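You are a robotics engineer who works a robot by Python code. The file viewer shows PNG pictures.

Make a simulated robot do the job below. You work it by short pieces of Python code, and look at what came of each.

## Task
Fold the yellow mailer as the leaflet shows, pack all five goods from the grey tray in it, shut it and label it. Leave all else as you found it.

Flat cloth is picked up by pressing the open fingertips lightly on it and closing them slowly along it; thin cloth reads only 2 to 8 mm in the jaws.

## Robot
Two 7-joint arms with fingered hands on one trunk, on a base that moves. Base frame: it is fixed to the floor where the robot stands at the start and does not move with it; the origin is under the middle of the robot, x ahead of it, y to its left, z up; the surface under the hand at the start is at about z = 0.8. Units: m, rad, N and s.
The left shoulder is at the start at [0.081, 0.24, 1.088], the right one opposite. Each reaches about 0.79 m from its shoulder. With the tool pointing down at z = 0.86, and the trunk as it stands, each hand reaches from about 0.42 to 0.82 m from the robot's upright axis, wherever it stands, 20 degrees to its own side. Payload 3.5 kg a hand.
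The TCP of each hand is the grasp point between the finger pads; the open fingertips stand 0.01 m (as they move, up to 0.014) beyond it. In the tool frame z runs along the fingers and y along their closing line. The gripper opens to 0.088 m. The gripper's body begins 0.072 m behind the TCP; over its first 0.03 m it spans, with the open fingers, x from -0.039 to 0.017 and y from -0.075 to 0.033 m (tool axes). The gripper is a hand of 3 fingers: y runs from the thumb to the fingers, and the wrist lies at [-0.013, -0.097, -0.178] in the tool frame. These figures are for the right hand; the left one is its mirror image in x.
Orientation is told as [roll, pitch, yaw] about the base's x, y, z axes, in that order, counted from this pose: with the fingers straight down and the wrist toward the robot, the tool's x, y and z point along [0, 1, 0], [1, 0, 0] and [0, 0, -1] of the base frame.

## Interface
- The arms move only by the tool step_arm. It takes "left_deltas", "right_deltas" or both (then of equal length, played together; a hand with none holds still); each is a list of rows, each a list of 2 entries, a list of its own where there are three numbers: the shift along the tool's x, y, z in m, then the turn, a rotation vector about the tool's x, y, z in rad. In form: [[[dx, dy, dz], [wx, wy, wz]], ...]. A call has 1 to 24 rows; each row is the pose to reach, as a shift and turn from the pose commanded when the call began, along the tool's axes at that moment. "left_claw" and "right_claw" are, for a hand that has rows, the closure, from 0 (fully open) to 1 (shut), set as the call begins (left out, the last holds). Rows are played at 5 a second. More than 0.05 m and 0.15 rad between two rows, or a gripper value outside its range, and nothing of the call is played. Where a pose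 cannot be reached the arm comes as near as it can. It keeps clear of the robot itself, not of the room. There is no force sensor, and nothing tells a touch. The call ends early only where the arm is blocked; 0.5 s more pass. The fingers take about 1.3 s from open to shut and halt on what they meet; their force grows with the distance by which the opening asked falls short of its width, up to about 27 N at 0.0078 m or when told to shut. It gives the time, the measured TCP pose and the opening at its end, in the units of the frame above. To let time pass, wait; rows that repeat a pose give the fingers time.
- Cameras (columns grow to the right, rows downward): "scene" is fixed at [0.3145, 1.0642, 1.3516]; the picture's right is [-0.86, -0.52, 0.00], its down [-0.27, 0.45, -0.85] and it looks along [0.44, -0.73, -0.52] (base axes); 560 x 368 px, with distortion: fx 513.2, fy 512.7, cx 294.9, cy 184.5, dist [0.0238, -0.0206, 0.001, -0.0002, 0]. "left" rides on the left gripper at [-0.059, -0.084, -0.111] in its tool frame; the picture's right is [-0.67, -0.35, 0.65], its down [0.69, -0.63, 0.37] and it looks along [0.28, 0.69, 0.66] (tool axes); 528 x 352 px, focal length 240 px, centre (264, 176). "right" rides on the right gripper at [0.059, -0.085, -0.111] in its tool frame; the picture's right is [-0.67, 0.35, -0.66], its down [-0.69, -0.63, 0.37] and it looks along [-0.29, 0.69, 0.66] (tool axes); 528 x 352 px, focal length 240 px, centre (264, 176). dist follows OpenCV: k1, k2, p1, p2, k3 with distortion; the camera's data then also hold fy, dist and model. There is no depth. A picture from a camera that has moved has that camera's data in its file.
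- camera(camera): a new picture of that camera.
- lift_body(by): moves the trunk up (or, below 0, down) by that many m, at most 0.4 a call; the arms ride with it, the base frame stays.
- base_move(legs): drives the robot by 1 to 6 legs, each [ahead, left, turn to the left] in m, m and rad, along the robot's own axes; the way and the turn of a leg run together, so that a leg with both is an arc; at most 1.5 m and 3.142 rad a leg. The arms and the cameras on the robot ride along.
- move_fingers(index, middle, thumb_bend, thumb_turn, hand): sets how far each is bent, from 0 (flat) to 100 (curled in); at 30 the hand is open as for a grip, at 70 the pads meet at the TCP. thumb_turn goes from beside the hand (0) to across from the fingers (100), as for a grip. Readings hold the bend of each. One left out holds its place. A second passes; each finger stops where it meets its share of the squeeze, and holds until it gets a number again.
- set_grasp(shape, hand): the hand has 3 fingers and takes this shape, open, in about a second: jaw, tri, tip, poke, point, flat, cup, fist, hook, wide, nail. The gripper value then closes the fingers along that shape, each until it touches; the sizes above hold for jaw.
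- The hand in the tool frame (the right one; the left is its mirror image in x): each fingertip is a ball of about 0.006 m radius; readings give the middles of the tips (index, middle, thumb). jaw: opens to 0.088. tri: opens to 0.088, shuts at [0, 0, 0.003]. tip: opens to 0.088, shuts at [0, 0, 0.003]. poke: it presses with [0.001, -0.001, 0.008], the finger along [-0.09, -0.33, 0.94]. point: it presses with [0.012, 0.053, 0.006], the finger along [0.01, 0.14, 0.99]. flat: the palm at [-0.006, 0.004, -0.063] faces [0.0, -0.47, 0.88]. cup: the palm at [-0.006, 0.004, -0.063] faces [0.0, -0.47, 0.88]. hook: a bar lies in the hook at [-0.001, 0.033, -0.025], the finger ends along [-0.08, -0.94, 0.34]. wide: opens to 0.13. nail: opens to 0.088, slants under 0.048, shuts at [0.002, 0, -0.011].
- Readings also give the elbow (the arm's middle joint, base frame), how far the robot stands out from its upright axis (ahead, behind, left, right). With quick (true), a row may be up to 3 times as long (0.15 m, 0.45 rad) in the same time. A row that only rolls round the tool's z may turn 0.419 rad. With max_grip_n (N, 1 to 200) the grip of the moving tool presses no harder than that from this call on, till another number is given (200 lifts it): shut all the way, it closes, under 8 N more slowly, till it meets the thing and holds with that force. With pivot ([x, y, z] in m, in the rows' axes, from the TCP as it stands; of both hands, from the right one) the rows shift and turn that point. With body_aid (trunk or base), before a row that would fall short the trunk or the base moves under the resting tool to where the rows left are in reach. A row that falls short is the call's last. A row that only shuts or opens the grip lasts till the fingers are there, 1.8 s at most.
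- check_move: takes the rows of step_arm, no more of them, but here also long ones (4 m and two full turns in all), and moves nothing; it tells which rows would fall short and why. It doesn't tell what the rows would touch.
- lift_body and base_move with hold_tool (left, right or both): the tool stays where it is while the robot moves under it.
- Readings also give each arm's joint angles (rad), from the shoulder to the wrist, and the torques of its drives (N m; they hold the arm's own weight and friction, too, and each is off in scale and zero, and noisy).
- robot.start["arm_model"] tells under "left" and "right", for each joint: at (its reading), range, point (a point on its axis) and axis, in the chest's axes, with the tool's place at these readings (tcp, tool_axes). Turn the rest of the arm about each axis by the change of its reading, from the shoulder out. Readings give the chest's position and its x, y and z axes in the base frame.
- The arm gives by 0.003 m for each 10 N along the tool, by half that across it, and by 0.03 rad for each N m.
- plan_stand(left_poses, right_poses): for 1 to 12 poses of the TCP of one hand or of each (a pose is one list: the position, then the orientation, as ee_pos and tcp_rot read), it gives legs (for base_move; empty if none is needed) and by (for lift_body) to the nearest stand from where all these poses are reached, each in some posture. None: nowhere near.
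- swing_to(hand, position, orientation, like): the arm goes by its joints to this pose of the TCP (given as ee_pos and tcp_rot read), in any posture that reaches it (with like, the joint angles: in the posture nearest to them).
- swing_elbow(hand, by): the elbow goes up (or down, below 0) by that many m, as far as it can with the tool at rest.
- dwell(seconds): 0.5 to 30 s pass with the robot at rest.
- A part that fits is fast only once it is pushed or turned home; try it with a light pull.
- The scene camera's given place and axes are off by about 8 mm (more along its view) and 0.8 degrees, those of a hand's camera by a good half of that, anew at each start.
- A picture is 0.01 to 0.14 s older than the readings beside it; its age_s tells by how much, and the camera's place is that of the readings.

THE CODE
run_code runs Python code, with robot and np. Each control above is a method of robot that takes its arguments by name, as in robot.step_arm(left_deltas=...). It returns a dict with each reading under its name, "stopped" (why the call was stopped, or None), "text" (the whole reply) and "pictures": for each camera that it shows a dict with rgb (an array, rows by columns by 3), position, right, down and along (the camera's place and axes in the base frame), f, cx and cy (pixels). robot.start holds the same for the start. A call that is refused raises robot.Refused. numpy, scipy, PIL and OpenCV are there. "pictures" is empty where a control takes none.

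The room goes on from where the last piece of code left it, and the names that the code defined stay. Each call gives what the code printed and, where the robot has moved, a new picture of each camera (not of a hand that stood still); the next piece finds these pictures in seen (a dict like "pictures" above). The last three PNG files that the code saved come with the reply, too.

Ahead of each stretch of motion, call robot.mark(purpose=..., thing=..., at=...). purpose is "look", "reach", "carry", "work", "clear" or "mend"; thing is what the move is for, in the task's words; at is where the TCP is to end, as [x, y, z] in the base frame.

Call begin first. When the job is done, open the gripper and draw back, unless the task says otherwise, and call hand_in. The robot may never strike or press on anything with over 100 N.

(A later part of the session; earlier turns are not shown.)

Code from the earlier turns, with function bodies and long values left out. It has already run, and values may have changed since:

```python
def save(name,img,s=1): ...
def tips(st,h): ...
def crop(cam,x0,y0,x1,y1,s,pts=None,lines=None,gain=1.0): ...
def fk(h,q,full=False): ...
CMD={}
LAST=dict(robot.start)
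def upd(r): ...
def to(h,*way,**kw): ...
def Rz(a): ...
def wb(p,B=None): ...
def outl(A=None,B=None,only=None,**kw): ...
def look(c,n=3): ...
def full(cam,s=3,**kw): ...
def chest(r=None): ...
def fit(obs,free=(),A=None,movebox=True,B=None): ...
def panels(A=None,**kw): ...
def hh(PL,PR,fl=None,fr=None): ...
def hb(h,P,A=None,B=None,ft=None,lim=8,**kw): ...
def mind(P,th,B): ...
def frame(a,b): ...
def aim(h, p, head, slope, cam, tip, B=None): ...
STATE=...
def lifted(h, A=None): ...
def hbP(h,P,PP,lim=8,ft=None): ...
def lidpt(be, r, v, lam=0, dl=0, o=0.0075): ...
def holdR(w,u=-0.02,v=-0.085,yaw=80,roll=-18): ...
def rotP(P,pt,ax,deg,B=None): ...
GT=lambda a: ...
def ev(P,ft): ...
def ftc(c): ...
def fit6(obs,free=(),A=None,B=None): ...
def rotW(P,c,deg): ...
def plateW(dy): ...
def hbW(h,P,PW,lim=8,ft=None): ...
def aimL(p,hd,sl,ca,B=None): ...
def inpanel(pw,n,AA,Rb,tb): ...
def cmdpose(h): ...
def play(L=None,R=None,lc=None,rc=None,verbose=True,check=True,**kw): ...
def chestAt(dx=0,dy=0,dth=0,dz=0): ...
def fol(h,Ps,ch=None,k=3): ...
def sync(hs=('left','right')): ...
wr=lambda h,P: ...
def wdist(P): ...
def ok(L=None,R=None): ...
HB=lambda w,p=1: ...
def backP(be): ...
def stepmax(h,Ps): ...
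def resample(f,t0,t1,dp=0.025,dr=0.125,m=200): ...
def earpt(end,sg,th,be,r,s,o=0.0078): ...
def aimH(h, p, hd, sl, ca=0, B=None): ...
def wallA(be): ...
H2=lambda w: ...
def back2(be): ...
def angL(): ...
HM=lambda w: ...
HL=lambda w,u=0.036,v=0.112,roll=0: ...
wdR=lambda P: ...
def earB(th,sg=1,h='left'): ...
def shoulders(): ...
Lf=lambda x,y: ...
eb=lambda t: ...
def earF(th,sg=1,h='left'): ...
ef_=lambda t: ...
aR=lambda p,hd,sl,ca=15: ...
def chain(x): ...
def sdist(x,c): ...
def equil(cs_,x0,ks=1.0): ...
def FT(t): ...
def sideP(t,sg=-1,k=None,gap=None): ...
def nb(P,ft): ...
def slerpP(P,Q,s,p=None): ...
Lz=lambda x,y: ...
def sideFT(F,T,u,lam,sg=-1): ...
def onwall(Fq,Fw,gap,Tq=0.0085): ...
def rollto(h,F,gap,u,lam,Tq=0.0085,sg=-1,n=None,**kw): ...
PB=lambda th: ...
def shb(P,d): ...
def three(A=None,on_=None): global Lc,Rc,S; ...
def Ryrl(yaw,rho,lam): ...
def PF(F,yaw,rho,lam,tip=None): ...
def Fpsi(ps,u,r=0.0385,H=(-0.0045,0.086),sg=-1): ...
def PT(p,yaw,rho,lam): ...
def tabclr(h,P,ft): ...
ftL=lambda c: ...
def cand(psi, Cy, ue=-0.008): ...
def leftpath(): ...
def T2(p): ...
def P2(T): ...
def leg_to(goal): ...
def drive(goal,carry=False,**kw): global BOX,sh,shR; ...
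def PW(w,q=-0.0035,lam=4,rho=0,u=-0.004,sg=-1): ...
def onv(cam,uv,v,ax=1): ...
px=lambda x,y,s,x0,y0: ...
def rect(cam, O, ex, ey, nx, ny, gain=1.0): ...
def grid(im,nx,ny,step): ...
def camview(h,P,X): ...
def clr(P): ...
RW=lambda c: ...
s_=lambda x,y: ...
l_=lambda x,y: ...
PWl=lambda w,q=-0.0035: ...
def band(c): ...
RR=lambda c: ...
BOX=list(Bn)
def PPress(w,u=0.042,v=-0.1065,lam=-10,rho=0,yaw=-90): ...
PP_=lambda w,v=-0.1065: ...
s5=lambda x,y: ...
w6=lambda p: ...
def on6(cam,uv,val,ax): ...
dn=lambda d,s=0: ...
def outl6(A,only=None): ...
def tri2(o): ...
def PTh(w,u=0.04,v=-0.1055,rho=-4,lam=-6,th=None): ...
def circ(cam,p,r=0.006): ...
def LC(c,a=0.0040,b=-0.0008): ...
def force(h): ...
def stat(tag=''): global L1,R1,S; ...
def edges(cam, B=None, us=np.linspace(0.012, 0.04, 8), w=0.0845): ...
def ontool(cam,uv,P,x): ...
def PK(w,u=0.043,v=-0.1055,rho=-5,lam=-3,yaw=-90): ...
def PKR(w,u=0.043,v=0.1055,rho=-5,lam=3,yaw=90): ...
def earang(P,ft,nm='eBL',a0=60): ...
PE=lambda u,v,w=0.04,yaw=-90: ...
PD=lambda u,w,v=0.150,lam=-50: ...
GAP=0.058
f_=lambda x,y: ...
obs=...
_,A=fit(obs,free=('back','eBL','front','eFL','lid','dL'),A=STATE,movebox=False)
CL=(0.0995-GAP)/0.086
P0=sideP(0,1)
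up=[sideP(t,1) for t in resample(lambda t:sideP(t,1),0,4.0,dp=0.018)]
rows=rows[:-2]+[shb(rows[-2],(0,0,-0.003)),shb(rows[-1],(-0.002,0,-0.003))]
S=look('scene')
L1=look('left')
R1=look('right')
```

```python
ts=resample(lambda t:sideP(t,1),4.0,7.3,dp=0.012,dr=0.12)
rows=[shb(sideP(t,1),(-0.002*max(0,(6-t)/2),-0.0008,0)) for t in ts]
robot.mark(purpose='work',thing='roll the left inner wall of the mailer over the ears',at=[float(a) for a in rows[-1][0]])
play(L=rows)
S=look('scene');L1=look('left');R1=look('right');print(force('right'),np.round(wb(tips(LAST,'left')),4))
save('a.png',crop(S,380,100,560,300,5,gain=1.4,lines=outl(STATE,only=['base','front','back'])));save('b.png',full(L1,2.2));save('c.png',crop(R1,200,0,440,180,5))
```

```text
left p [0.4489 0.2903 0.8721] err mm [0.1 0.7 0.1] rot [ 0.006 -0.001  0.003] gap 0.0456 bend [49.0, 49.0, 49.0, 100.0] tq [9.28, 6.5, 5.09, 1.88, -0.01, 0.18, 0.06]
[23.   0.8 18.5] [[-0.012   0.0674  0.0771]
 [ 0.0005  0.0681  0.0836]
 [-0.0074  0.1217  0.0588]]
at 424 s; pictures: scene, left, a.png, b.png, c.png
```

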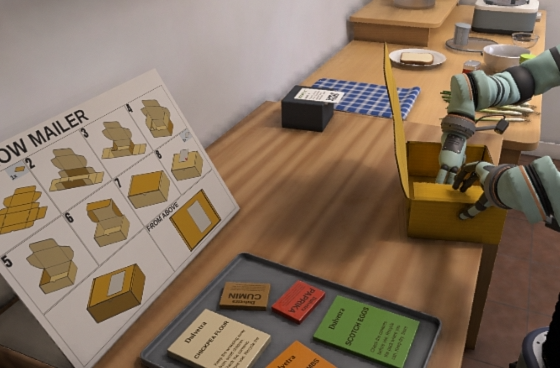

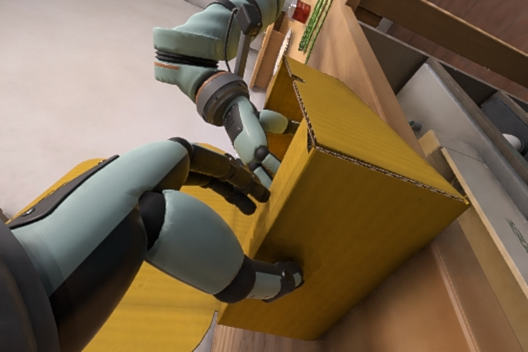

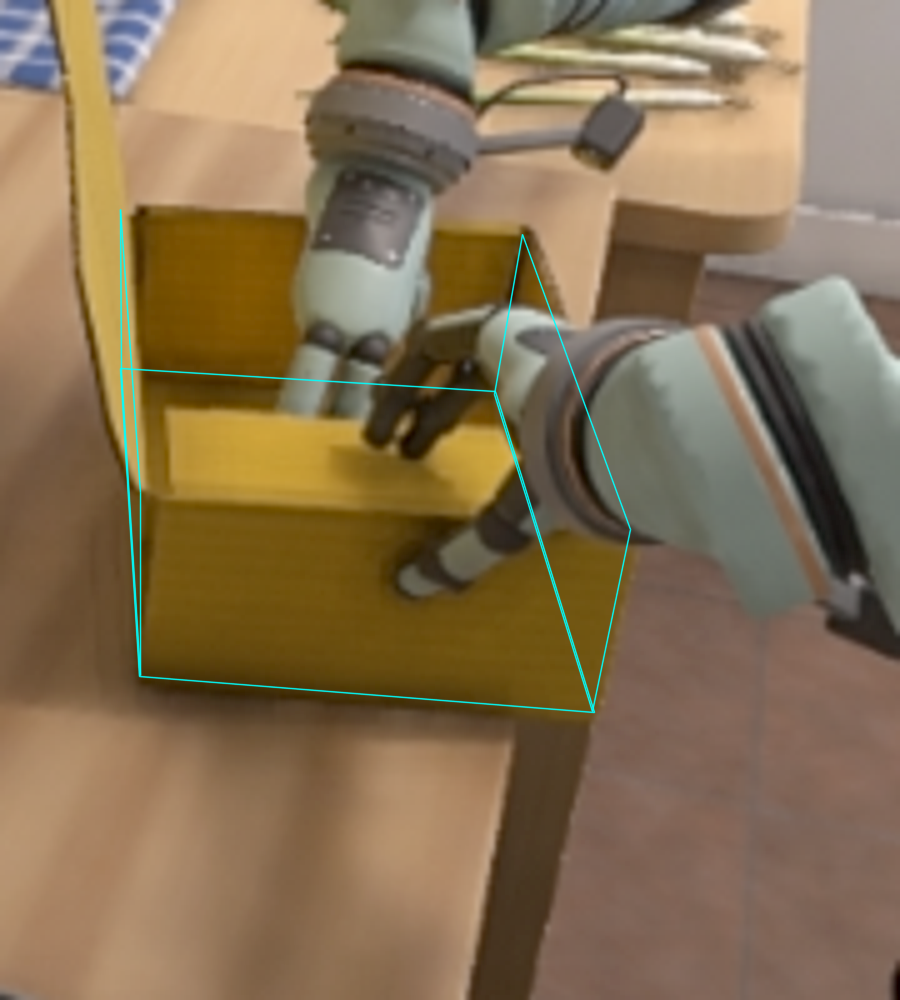

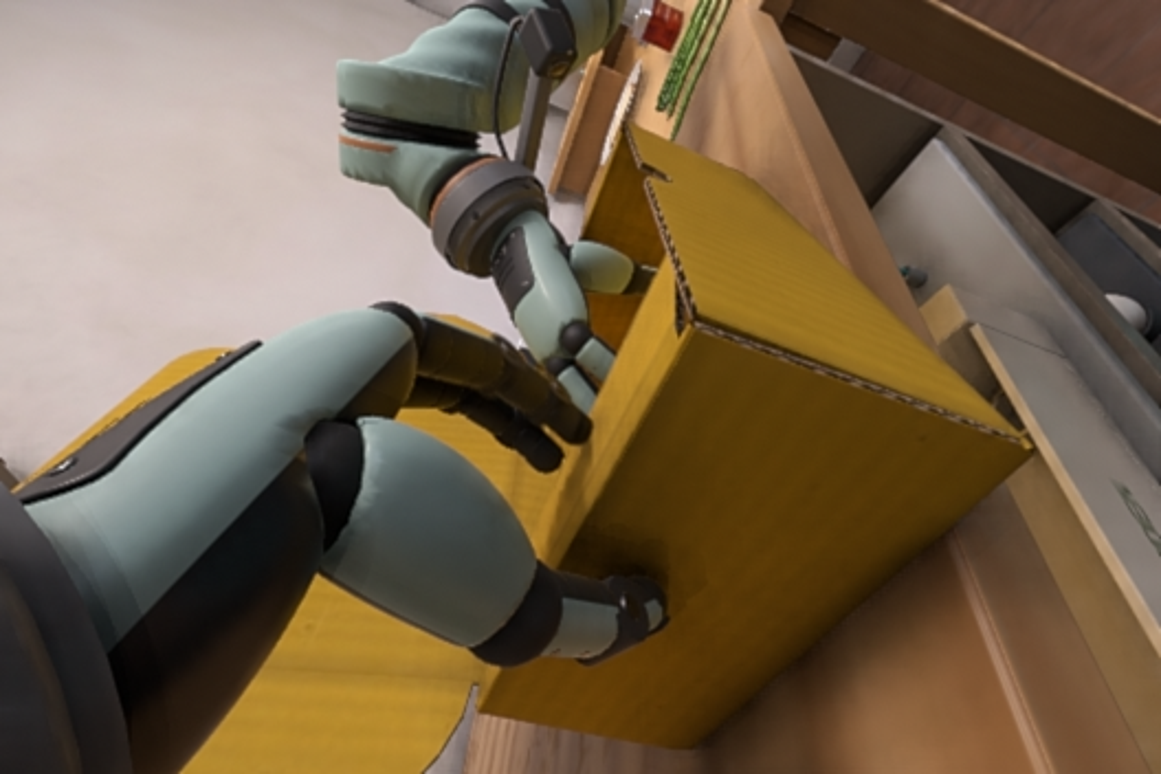

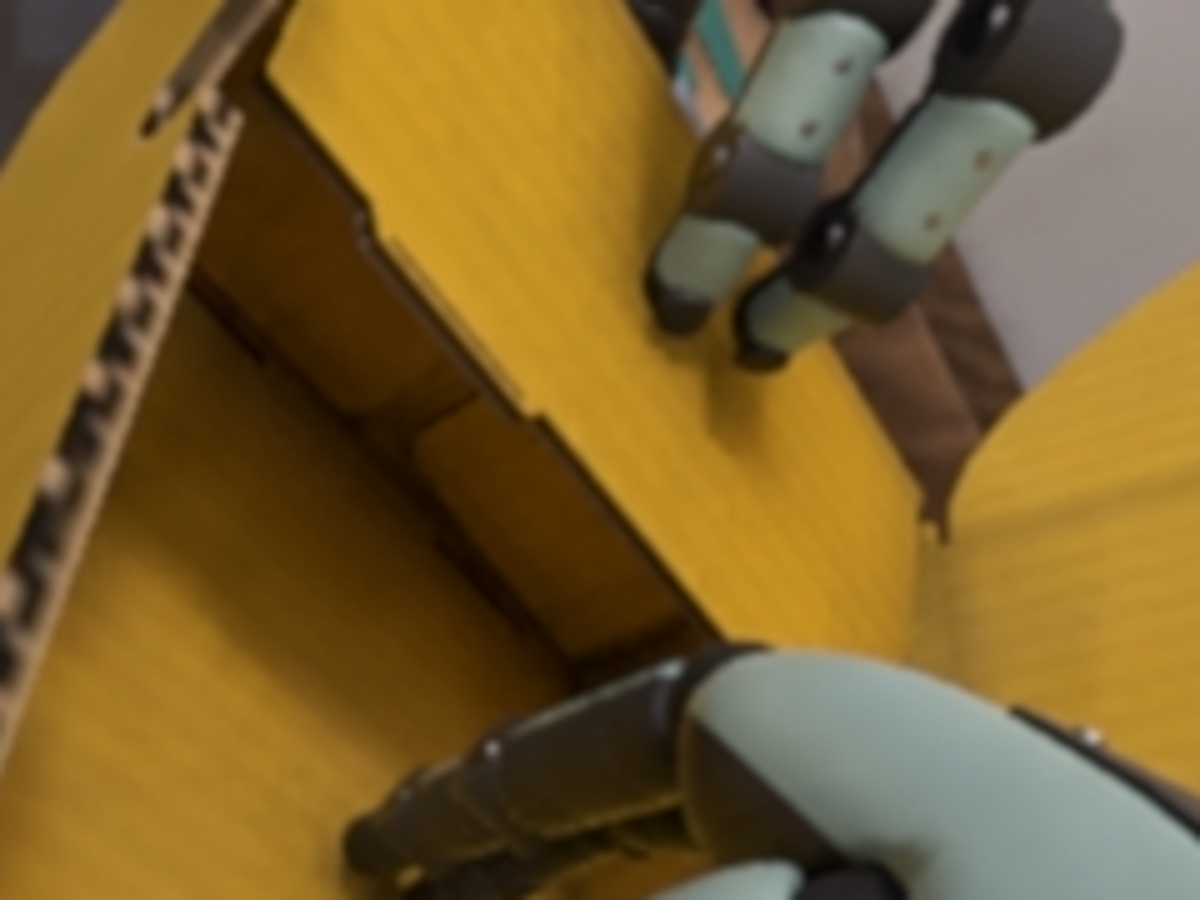

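```python
ts=resample(lambda t:sideP(t,1),7.3,9.0,dp=0.012,dr=0.12)
rows=[shb(sideP(t,1),(0,-0.0008,0)) for t in ts]
print([hh(P,CMD['right']) for P in rows])
play(L=rows,verbose=False)
rollto('left',(-0.036,0.032),0.0455,-0.004,19,Tq=0.0085,sg=1)
S=look('scene');L1=look('left');R1=look('right');print(force('right'),np.round(wb(tips(LAST,'left')),4))
save('a.png',crop(S,380,100,560,300,5,gain=1.4,lines=outl(STATE,only=['base','front','back'])));save('b.png',full(L1,2.2));save('c.png',crop(R1,200,0,440,180,5,gain=1.4))
```

```text
[(41, 'mid2', 'palm'), (36, 'mid2', 'palm'), (31, 'mid2', 'palm'), (24, 'mid1', 'palm')]
claw 0.63 rows 2 T [0.0085 0.0225]
  left p [0.4511 0.2961 0.8298] err mm [-0.3  1.2 -0.2] rot [ 0.007  0.001 -0.004] gap 0.038 bend [51.0, 53.0, 55.0, 100.0] tq [9.14, 5.74, 4.96, 2.58, 0.13, 0.19, 0.09]
[23.3 -0.2 18.1] [[-0.0084  0.0739  0.0306]
 [ 0.004   0.0751  0.0352]
 [-0.0044  0.122   0.0232]]
at 430 s; pictures: scene, left, a.png, b.png, c.png
```

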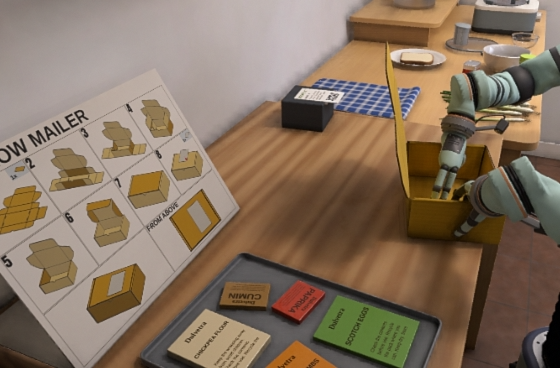

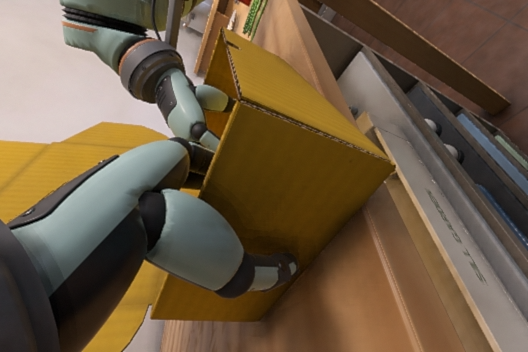

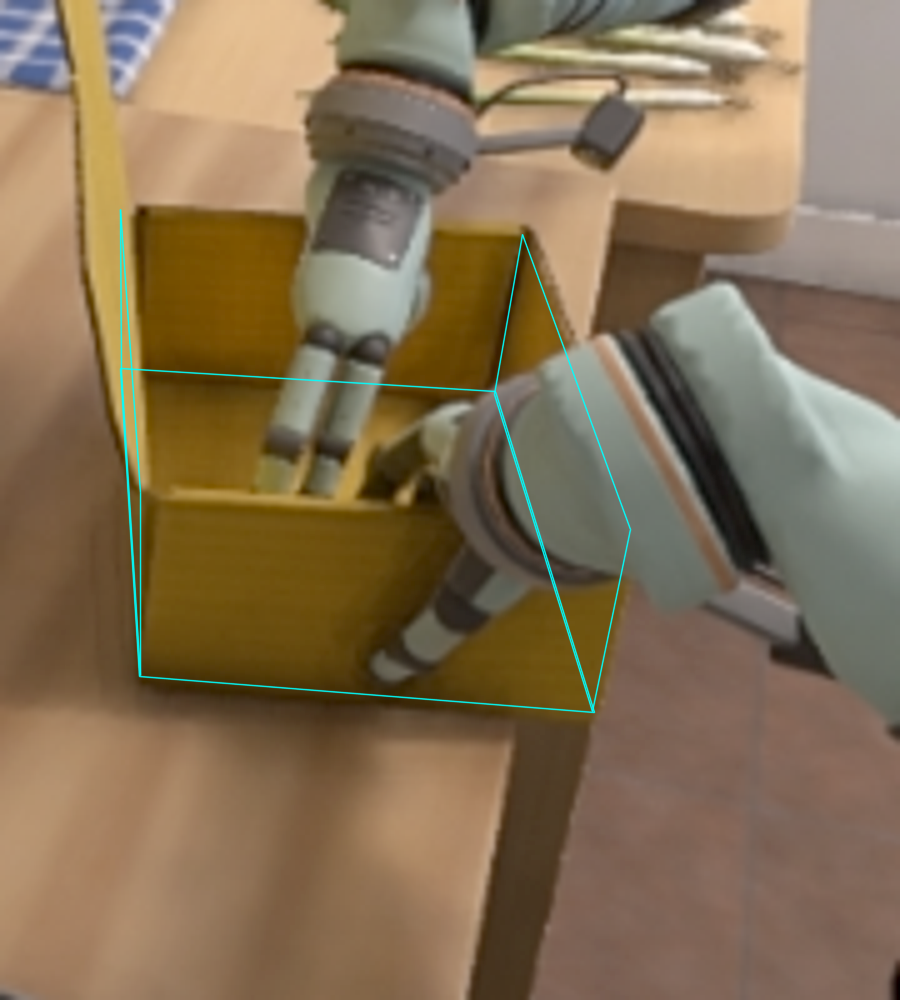

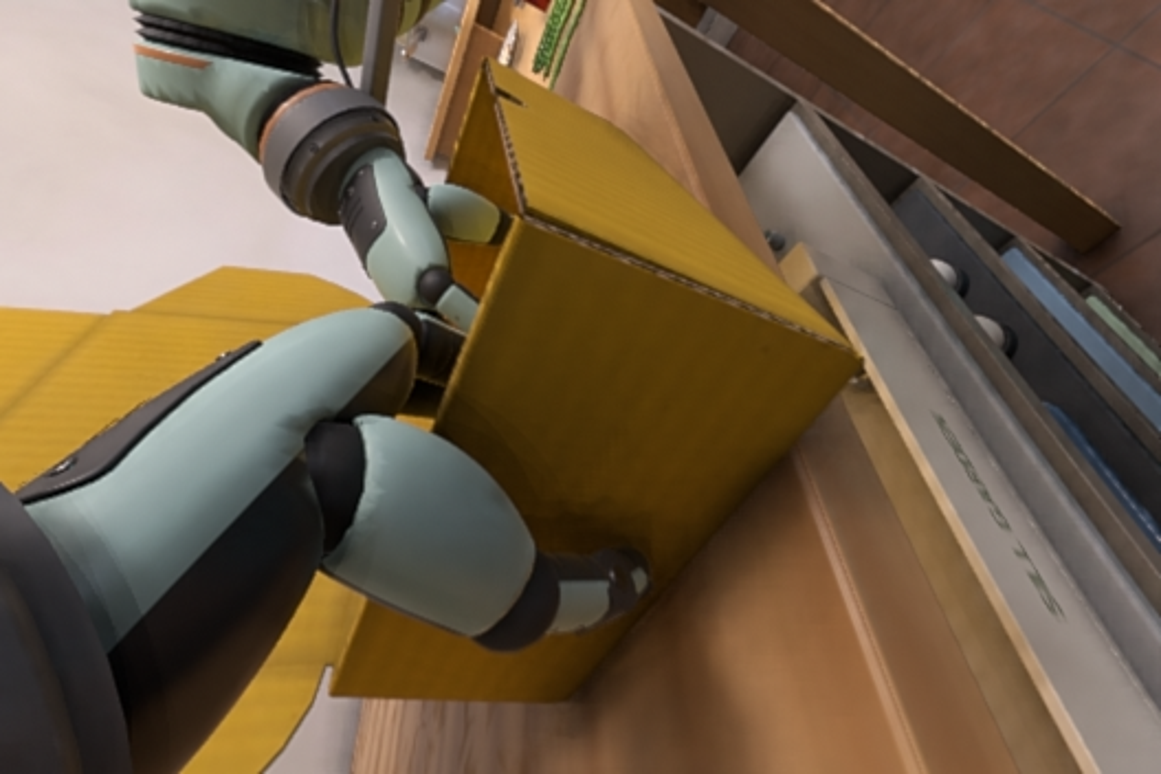

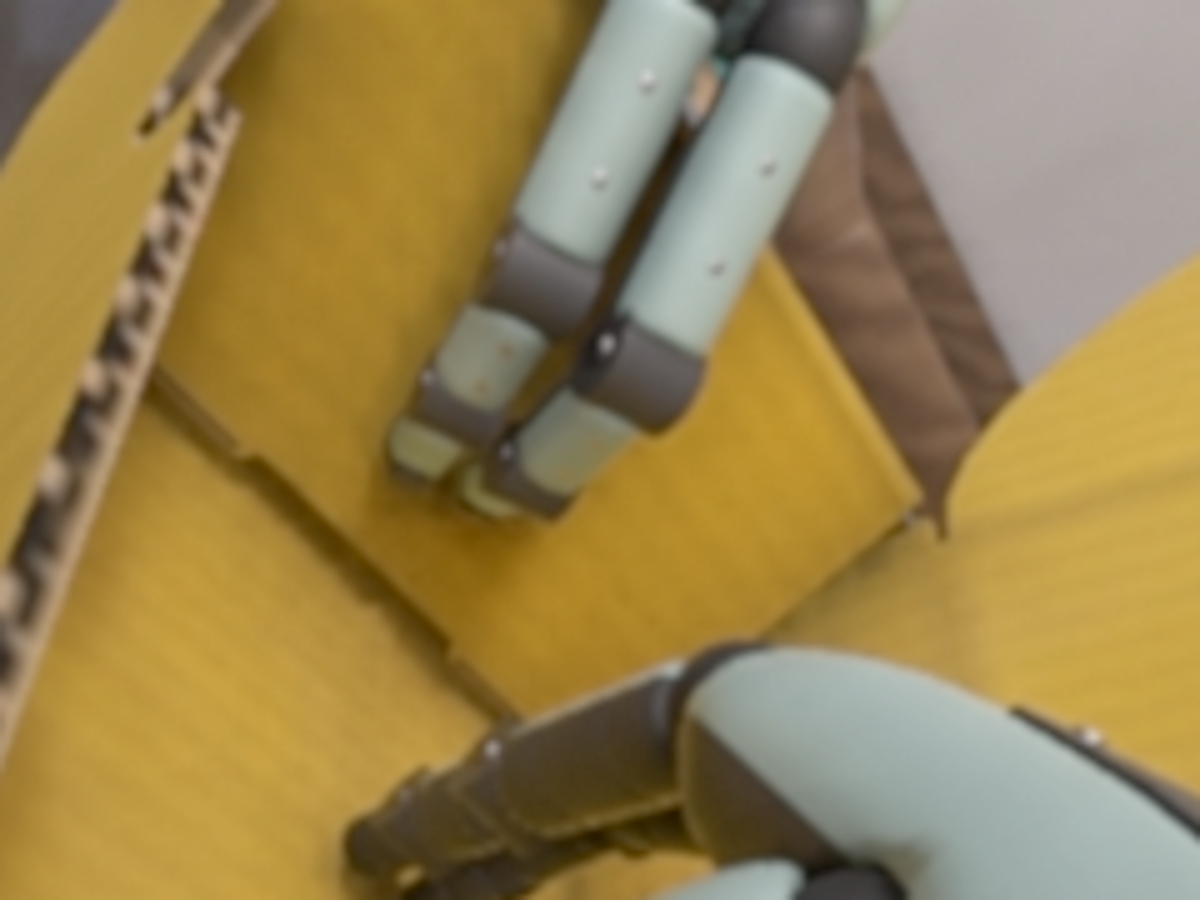

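```python
rollto('left',(-0.024,0.027),0.033,-0.004,20,Tq=0.0082,sg=1,n=2,max_grip_n=18)
P=PW(0.0245,q=-0.0025,lam=21,sg=1)
print(np.round(wb(P[0]),4),np.round(wb(CMD['left'][0]),4))
play(L=to('left',P,n=2)+[P]*2,lc=1.0)
S=look('scene');L1=look('left');R1=look('right');print(force('right'),force('left'),np.round(wb(tips(LAST,'left')),4))
save('a.png',crop(S,380,100,560,300,5,gain=1.4,lines=outl(STATE,only=['base','front','back'])));save('b.png',crop(L1,130,20,430,320,4,gain=1.3));save('c.png',crop(R1,220,20,420,160,6,gain=1.6))
```

```text
claw 0.77 rows 2 T [0.0082 0.0198]
  left p [0.4494 0.3015 0.8276] err mm [0.2 1.2 1.5] rot [ 0.003  0.003 -0.002] gap 0.0272 bend [59.0, 59.0, 59.0, 100.0] tq [8.4, 6.64, 4.32, 2.04, 0.19, -0.06, 0.14]
[-0.004   0.1092  0.0245] [-0.005   0.1044  0.0261]
  left p [0.4497 0.3008 0.8285] err mm [ 1.4 -4.3  4. ] rot [-0.013 -0.005 -0.002] gap 0.0227 bend [59.0, 60.0, 61.0, 100.0] tq [5.71, 9.97, 4.81, -0.9, -1.59, -1.69, 0.03]
[12.3 -7.1 21.4] [  2.2 -30.2  14.9] [[-0.0069  0.0864  0.0248]
 [ 0.0054  0.088   0.0296]
 [-0.0059  0.1194  0.0259]]
at 436 s; pictures: scene, left, a.png, b.png, c.png
```

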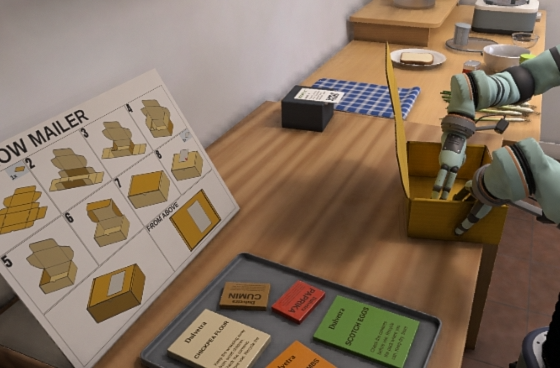

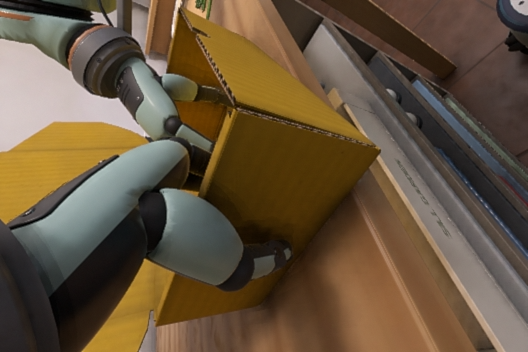

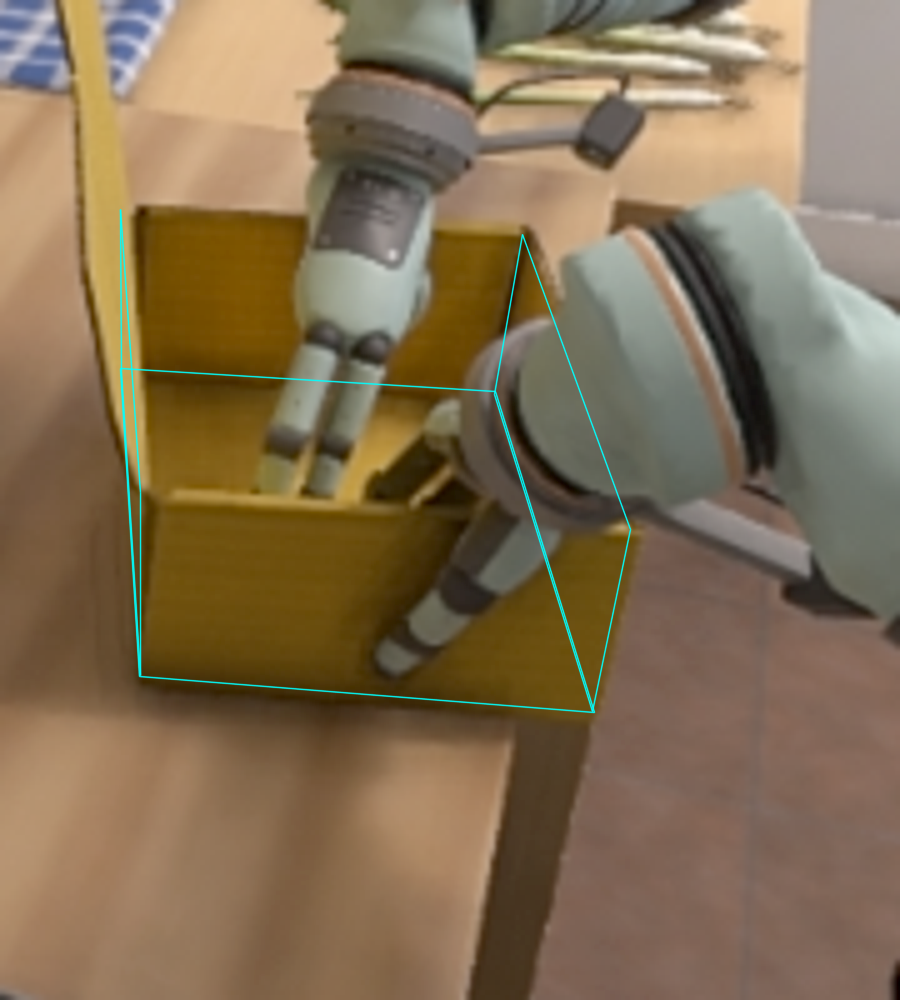

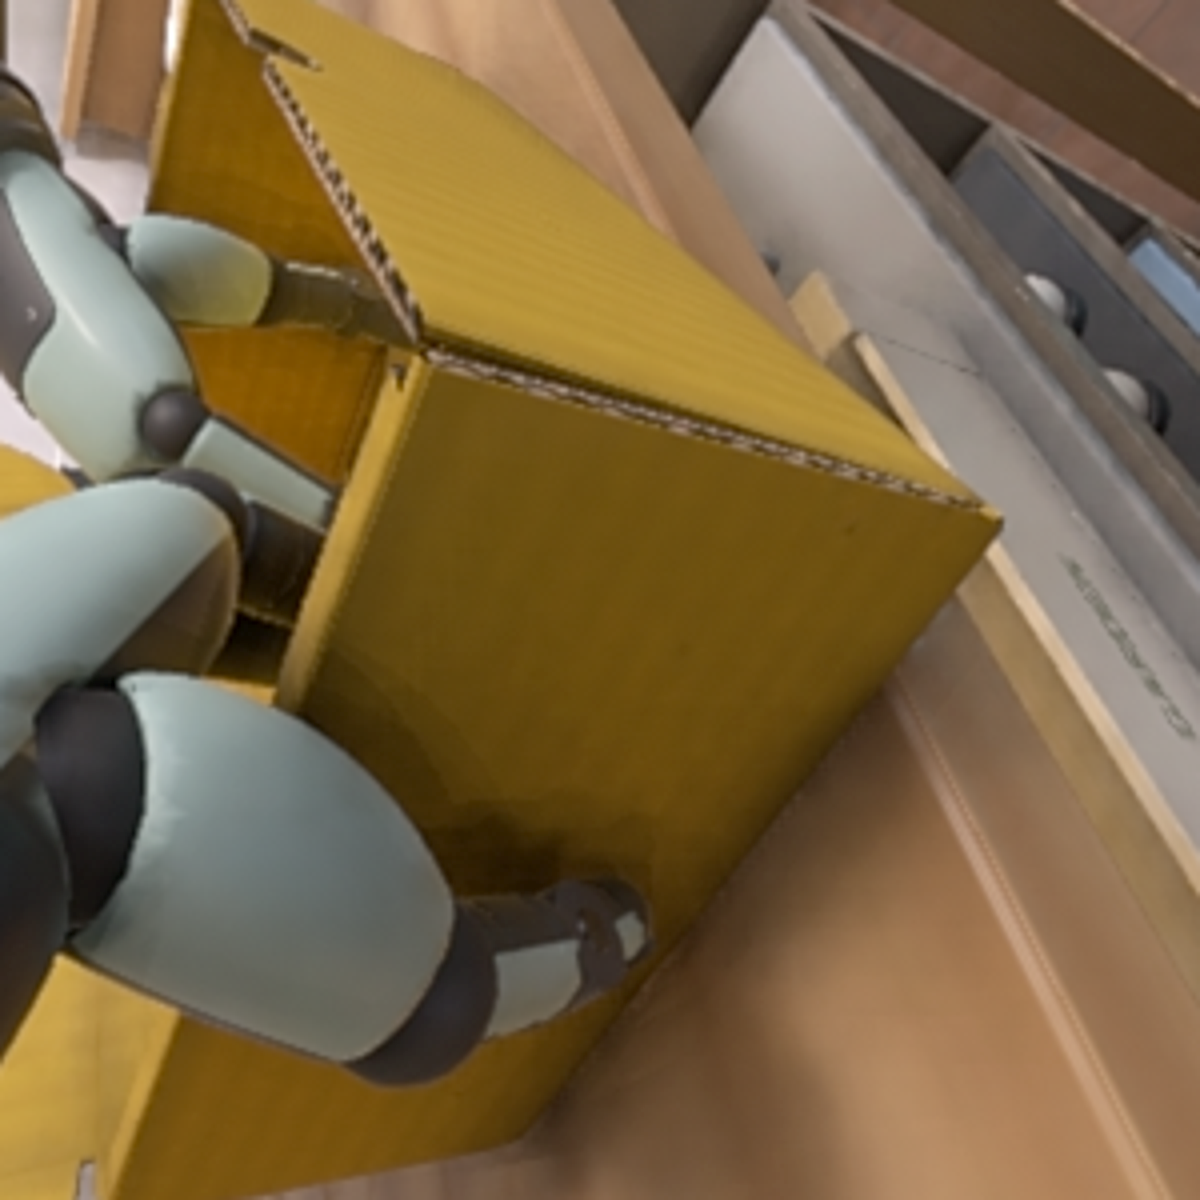

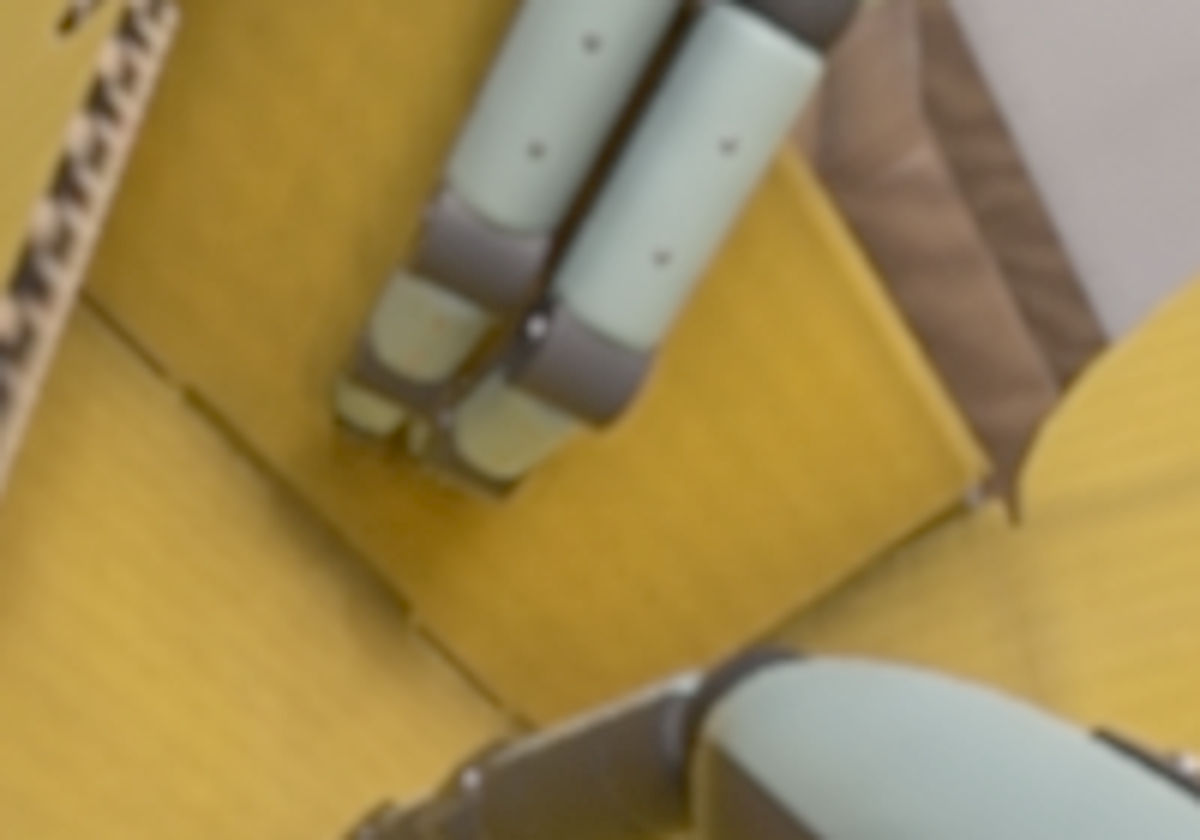

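```python
def Ftq(h,t0,t1=None):
    q=np.array(LAST[h+'_joint angles']);p,R,ax,pts=fk(h,q,True);cp,cR=chest()
    J=np.cross(ax,p-pts)  # 7x3
    dt=np.array(LAST[h+'_joint torques'] if t1 is None else t1)-np.array(t0);W=np.array([.4,.4,.6,.6,1,1,1])
    F=np.linalg.lstsq(J*W[:,None],-dt*W,rcond=None)[0]
    return np.round(Rz(-BOX[2])@cR@F,1),np.round(dt+J@F,2)
print(Ftq('left',[9.14,5.74,4.96,2.58,0.13,0.19,0.09]))
R1=look('right',8);L1=look('left',6)
save('c.png',np.hstack([crop(R1,225,60,315,150,8,gain=1.4),crop(R1,350,70,400,160,8,gain=1.4)]))
save('b.png',np.hstack([crop(L1,205,85,265,145,12,gain=1.4),crop(L1,130,280,190,340,12,gain=1.4)]))
for w in (0.0022,): print([np.round(onv(R1,px(*q,6,220,20),w,2),4).tolist() for q in [(100,315),(180,392),(420,628),(520,722)]])
```

```text
(array([  0. , -10.1,   5.1]), array([ 0.2 , -0.06, -0.03, -0.07,  0.03, -0.07,  0.02]))
[[-0.038, 0.0903, 0.0022], [-0.0222, 0.0904, 0.0022], [0.0346, 0.0896, 0.0022], [0.0633, 0.0902, 0.0022]]
at 440 s; pictures: c.png, b.png
```

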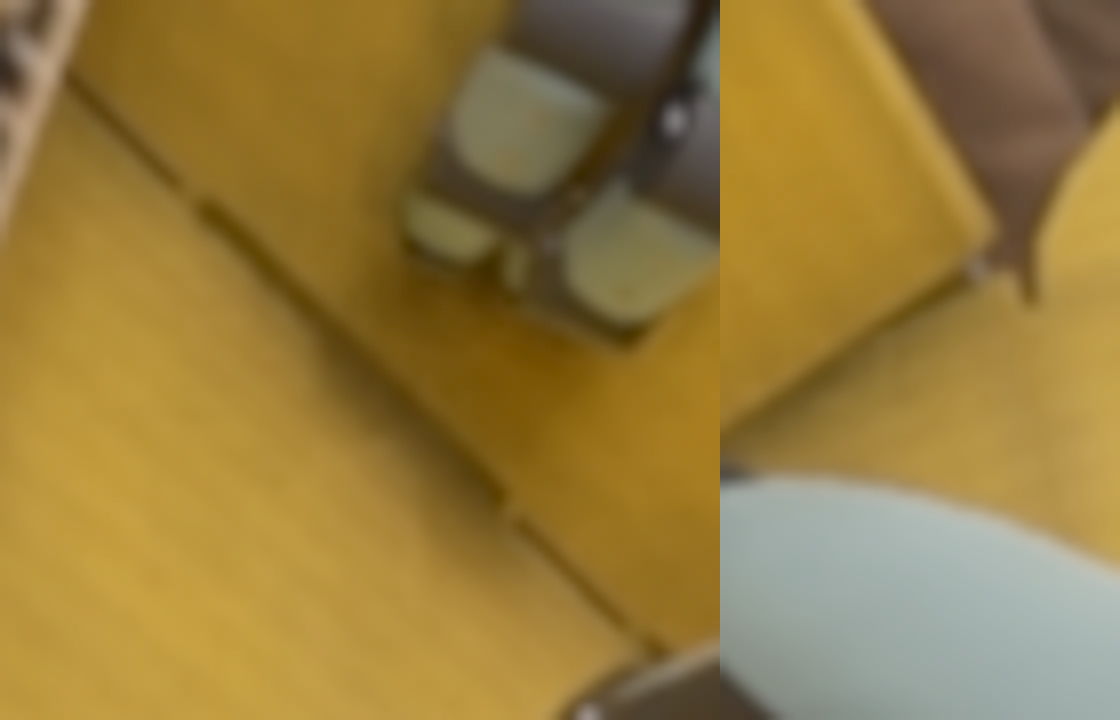

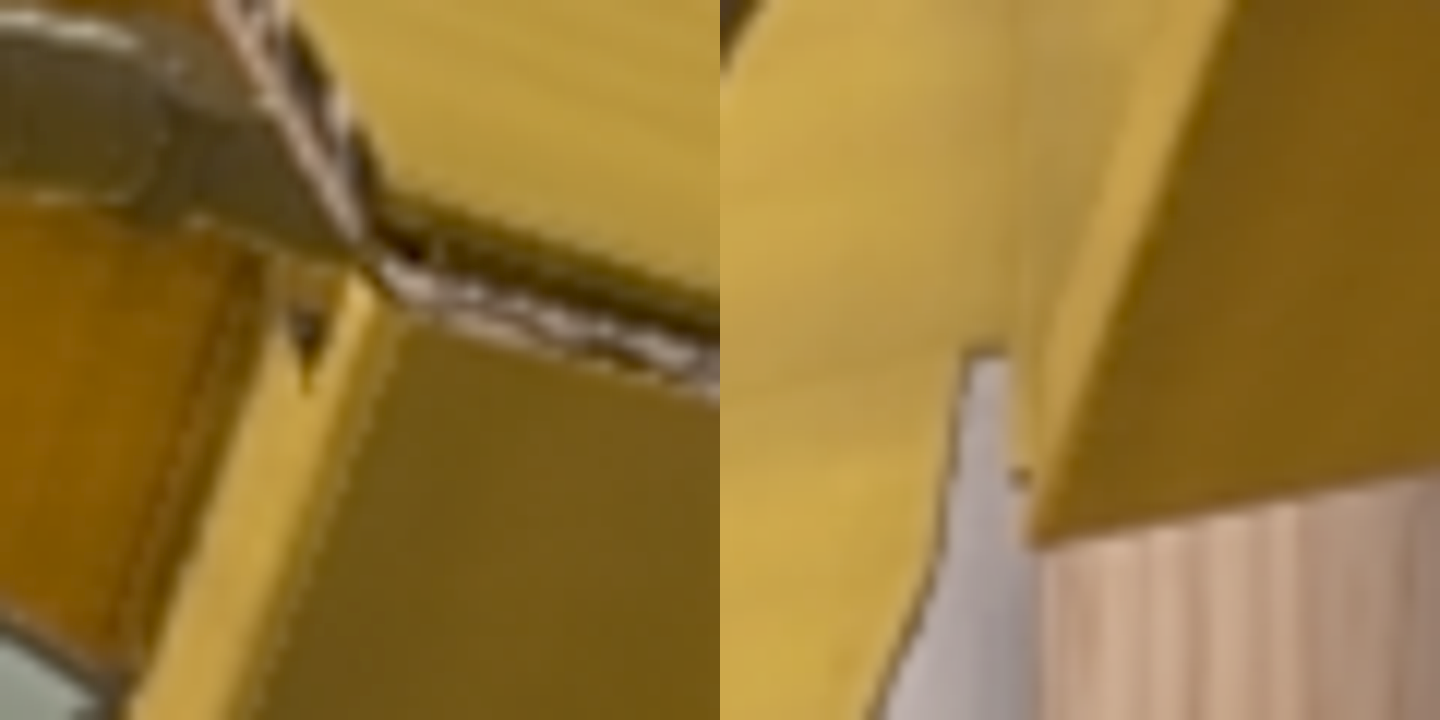

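```python
TL0=[9.14,5.74,4.96,2.58,0.13,0.19,0.09]
play(L=[CMD['left']]*3,lc=1.0,max_grip_n=200)
def statL():
    global S,L1,R1
    S=look('scene',1);L1=look('left');R1=look('right');print('F',Ftq('left',TL0),np.round(wb(tips(LAST,'left')),4).tolist())
    save('b.png',crop(L1,130,20,430,320,4,gain=1.3));save('c.png',crop(R1,220,20,420,160,6,gain=1.6))
statL()
```

```text
left p [0.4486 0.3049 0.8269] err mm [ 0.3 -0.2  2.4] rot [-0.009 -0.003  0.003] gap 0.0192 bend [64.0, 65.0, 62.0, 100.0] tq [7.35, 7.49, 3.63, 0.93, -0.47, -0.94, 0.11]
F (array([ 1.2, -3.9,  4.1]), array([ 0.84,  0.23, -0.36, -0.06,  0.03, -0.16,  0.01])) [[-0.009, 0.0947, 0.0226], [0.005, 0.0952, 0.0296], [-0.0045, 0.1203, 0.0251]]
at 445 s; pictures: scene, left, b.png, c.png
```

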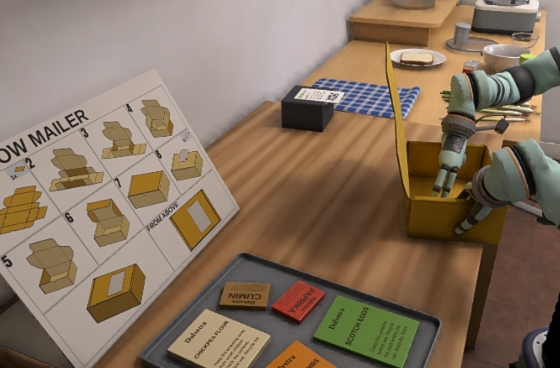

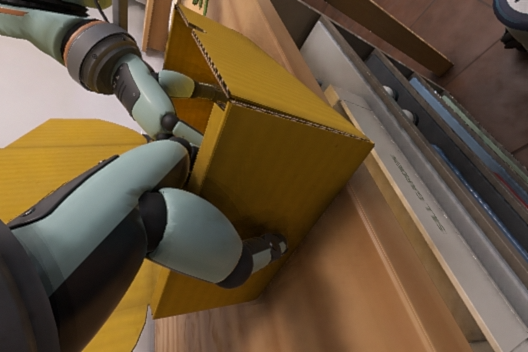

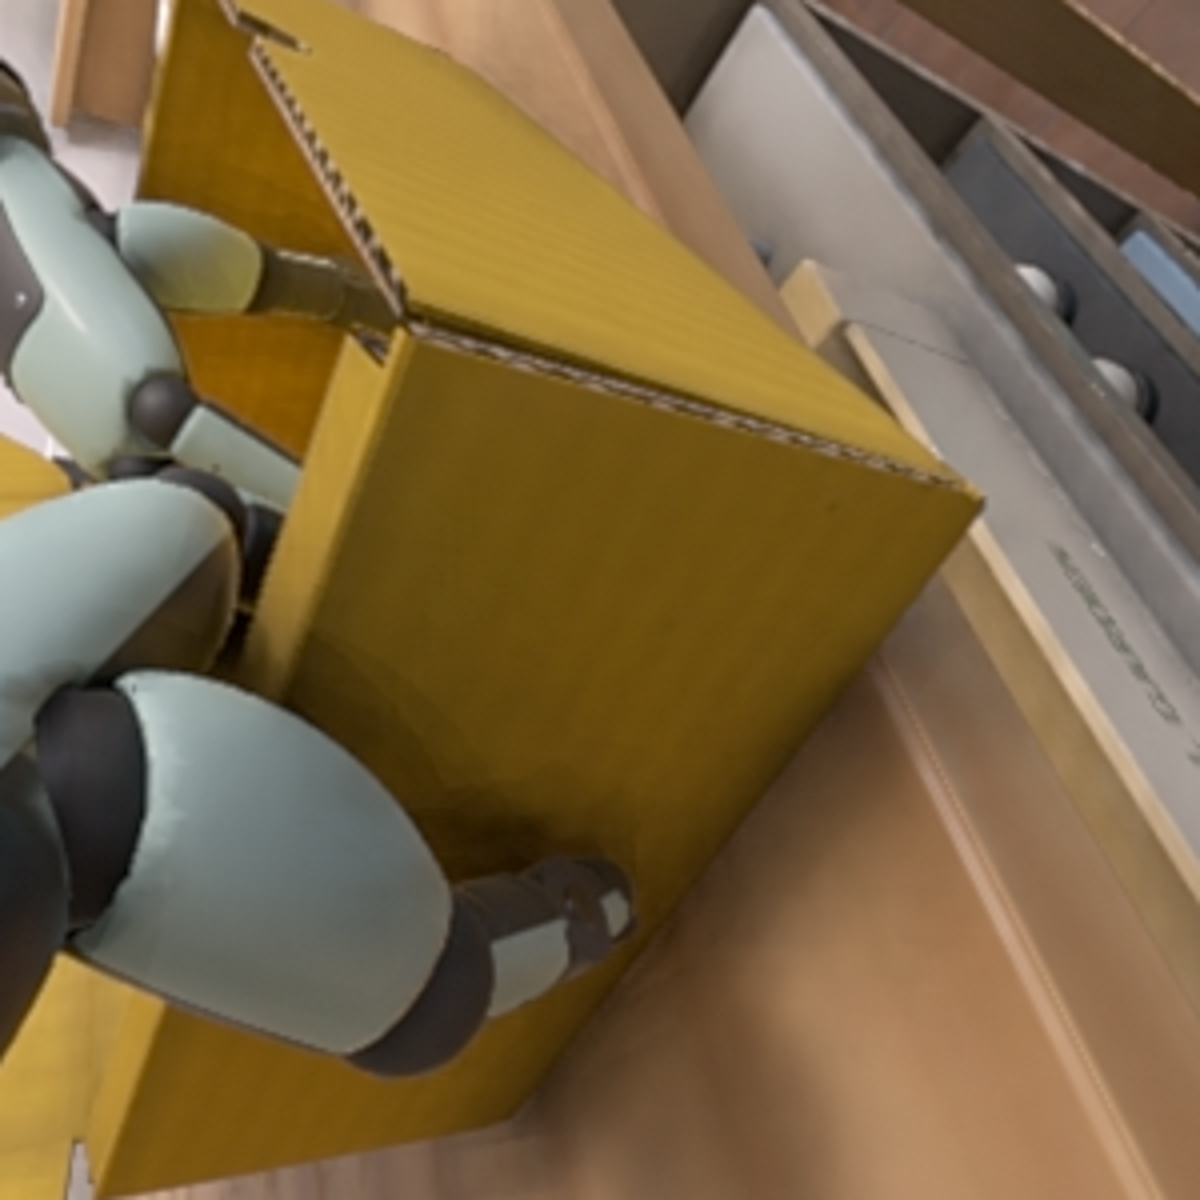

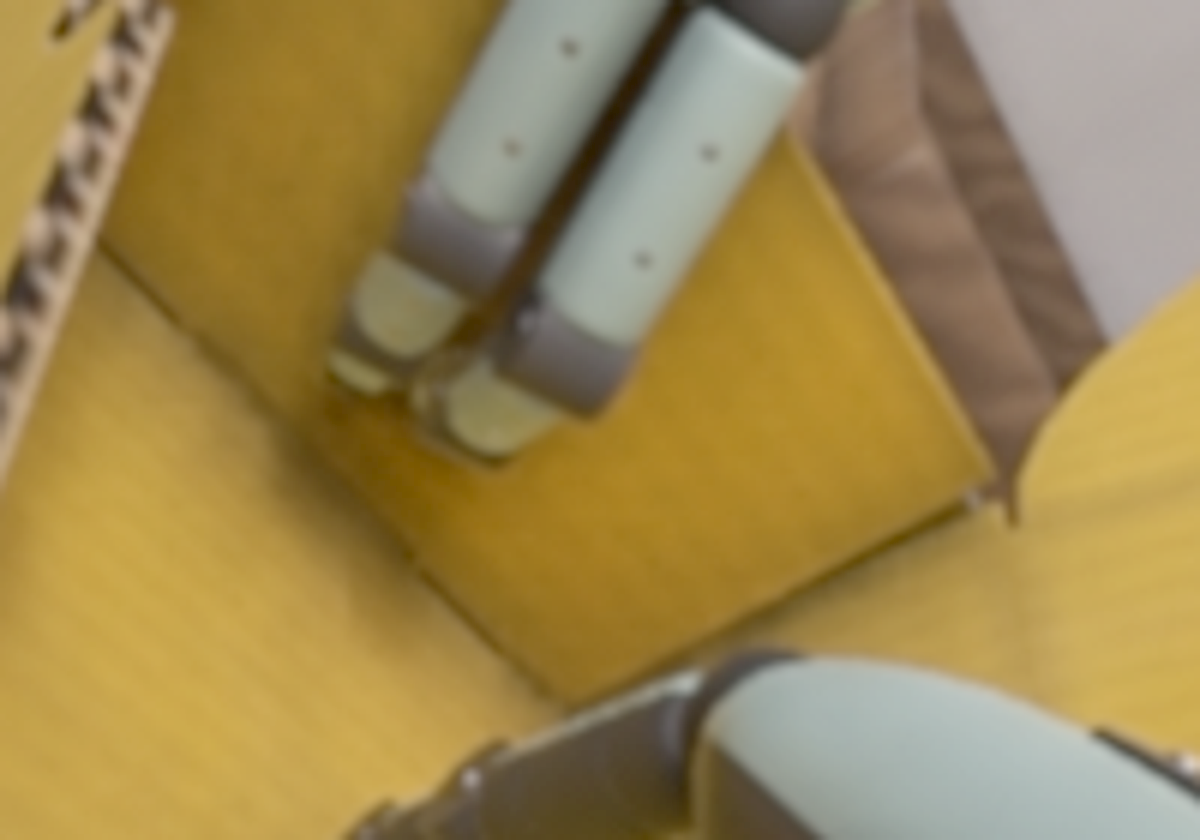

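```python
print([np.round(onv(R1,px(*q,6,220,20),0.0022,2),4).tolist() for q in [(110,250),(180,322),(430,580),(545,692)]])
P=shb(CMD['left'],(0,0.002,0.001))
play(L=[P]*3)
statL()
```

```text
[[-0.0397, 0.1047, 0.0022], [-0.0253, 0.1044, 0.0022], [0.0359, 0.1029, 0.0022], [0.0707, 0.1038, 0.0022]]
  left p [0.4471 0.3082 0.8256] err mm [-0.5  1.2  0.1] rot [0.001 0.002 0.002] gap 0.0104 bend [70.0, 69.0, 65.0, 100.0] tq [9.95, 6.4, 5.58, 2.43, 0.23, 0.33, 0.13]
F (array([-0.2, -0.8, -1.6]), array([ 0.15,  0.26, -0.06, -0.27,  0.16,  0.08,  0.06])) [[-0.0096, 0.1032, 0.022], [0.0051, 0.1041, 0.0267], [-0.0033, 0.1193, 0.0238]]
at 449 s; pictures: scene, b.png, c.png
```

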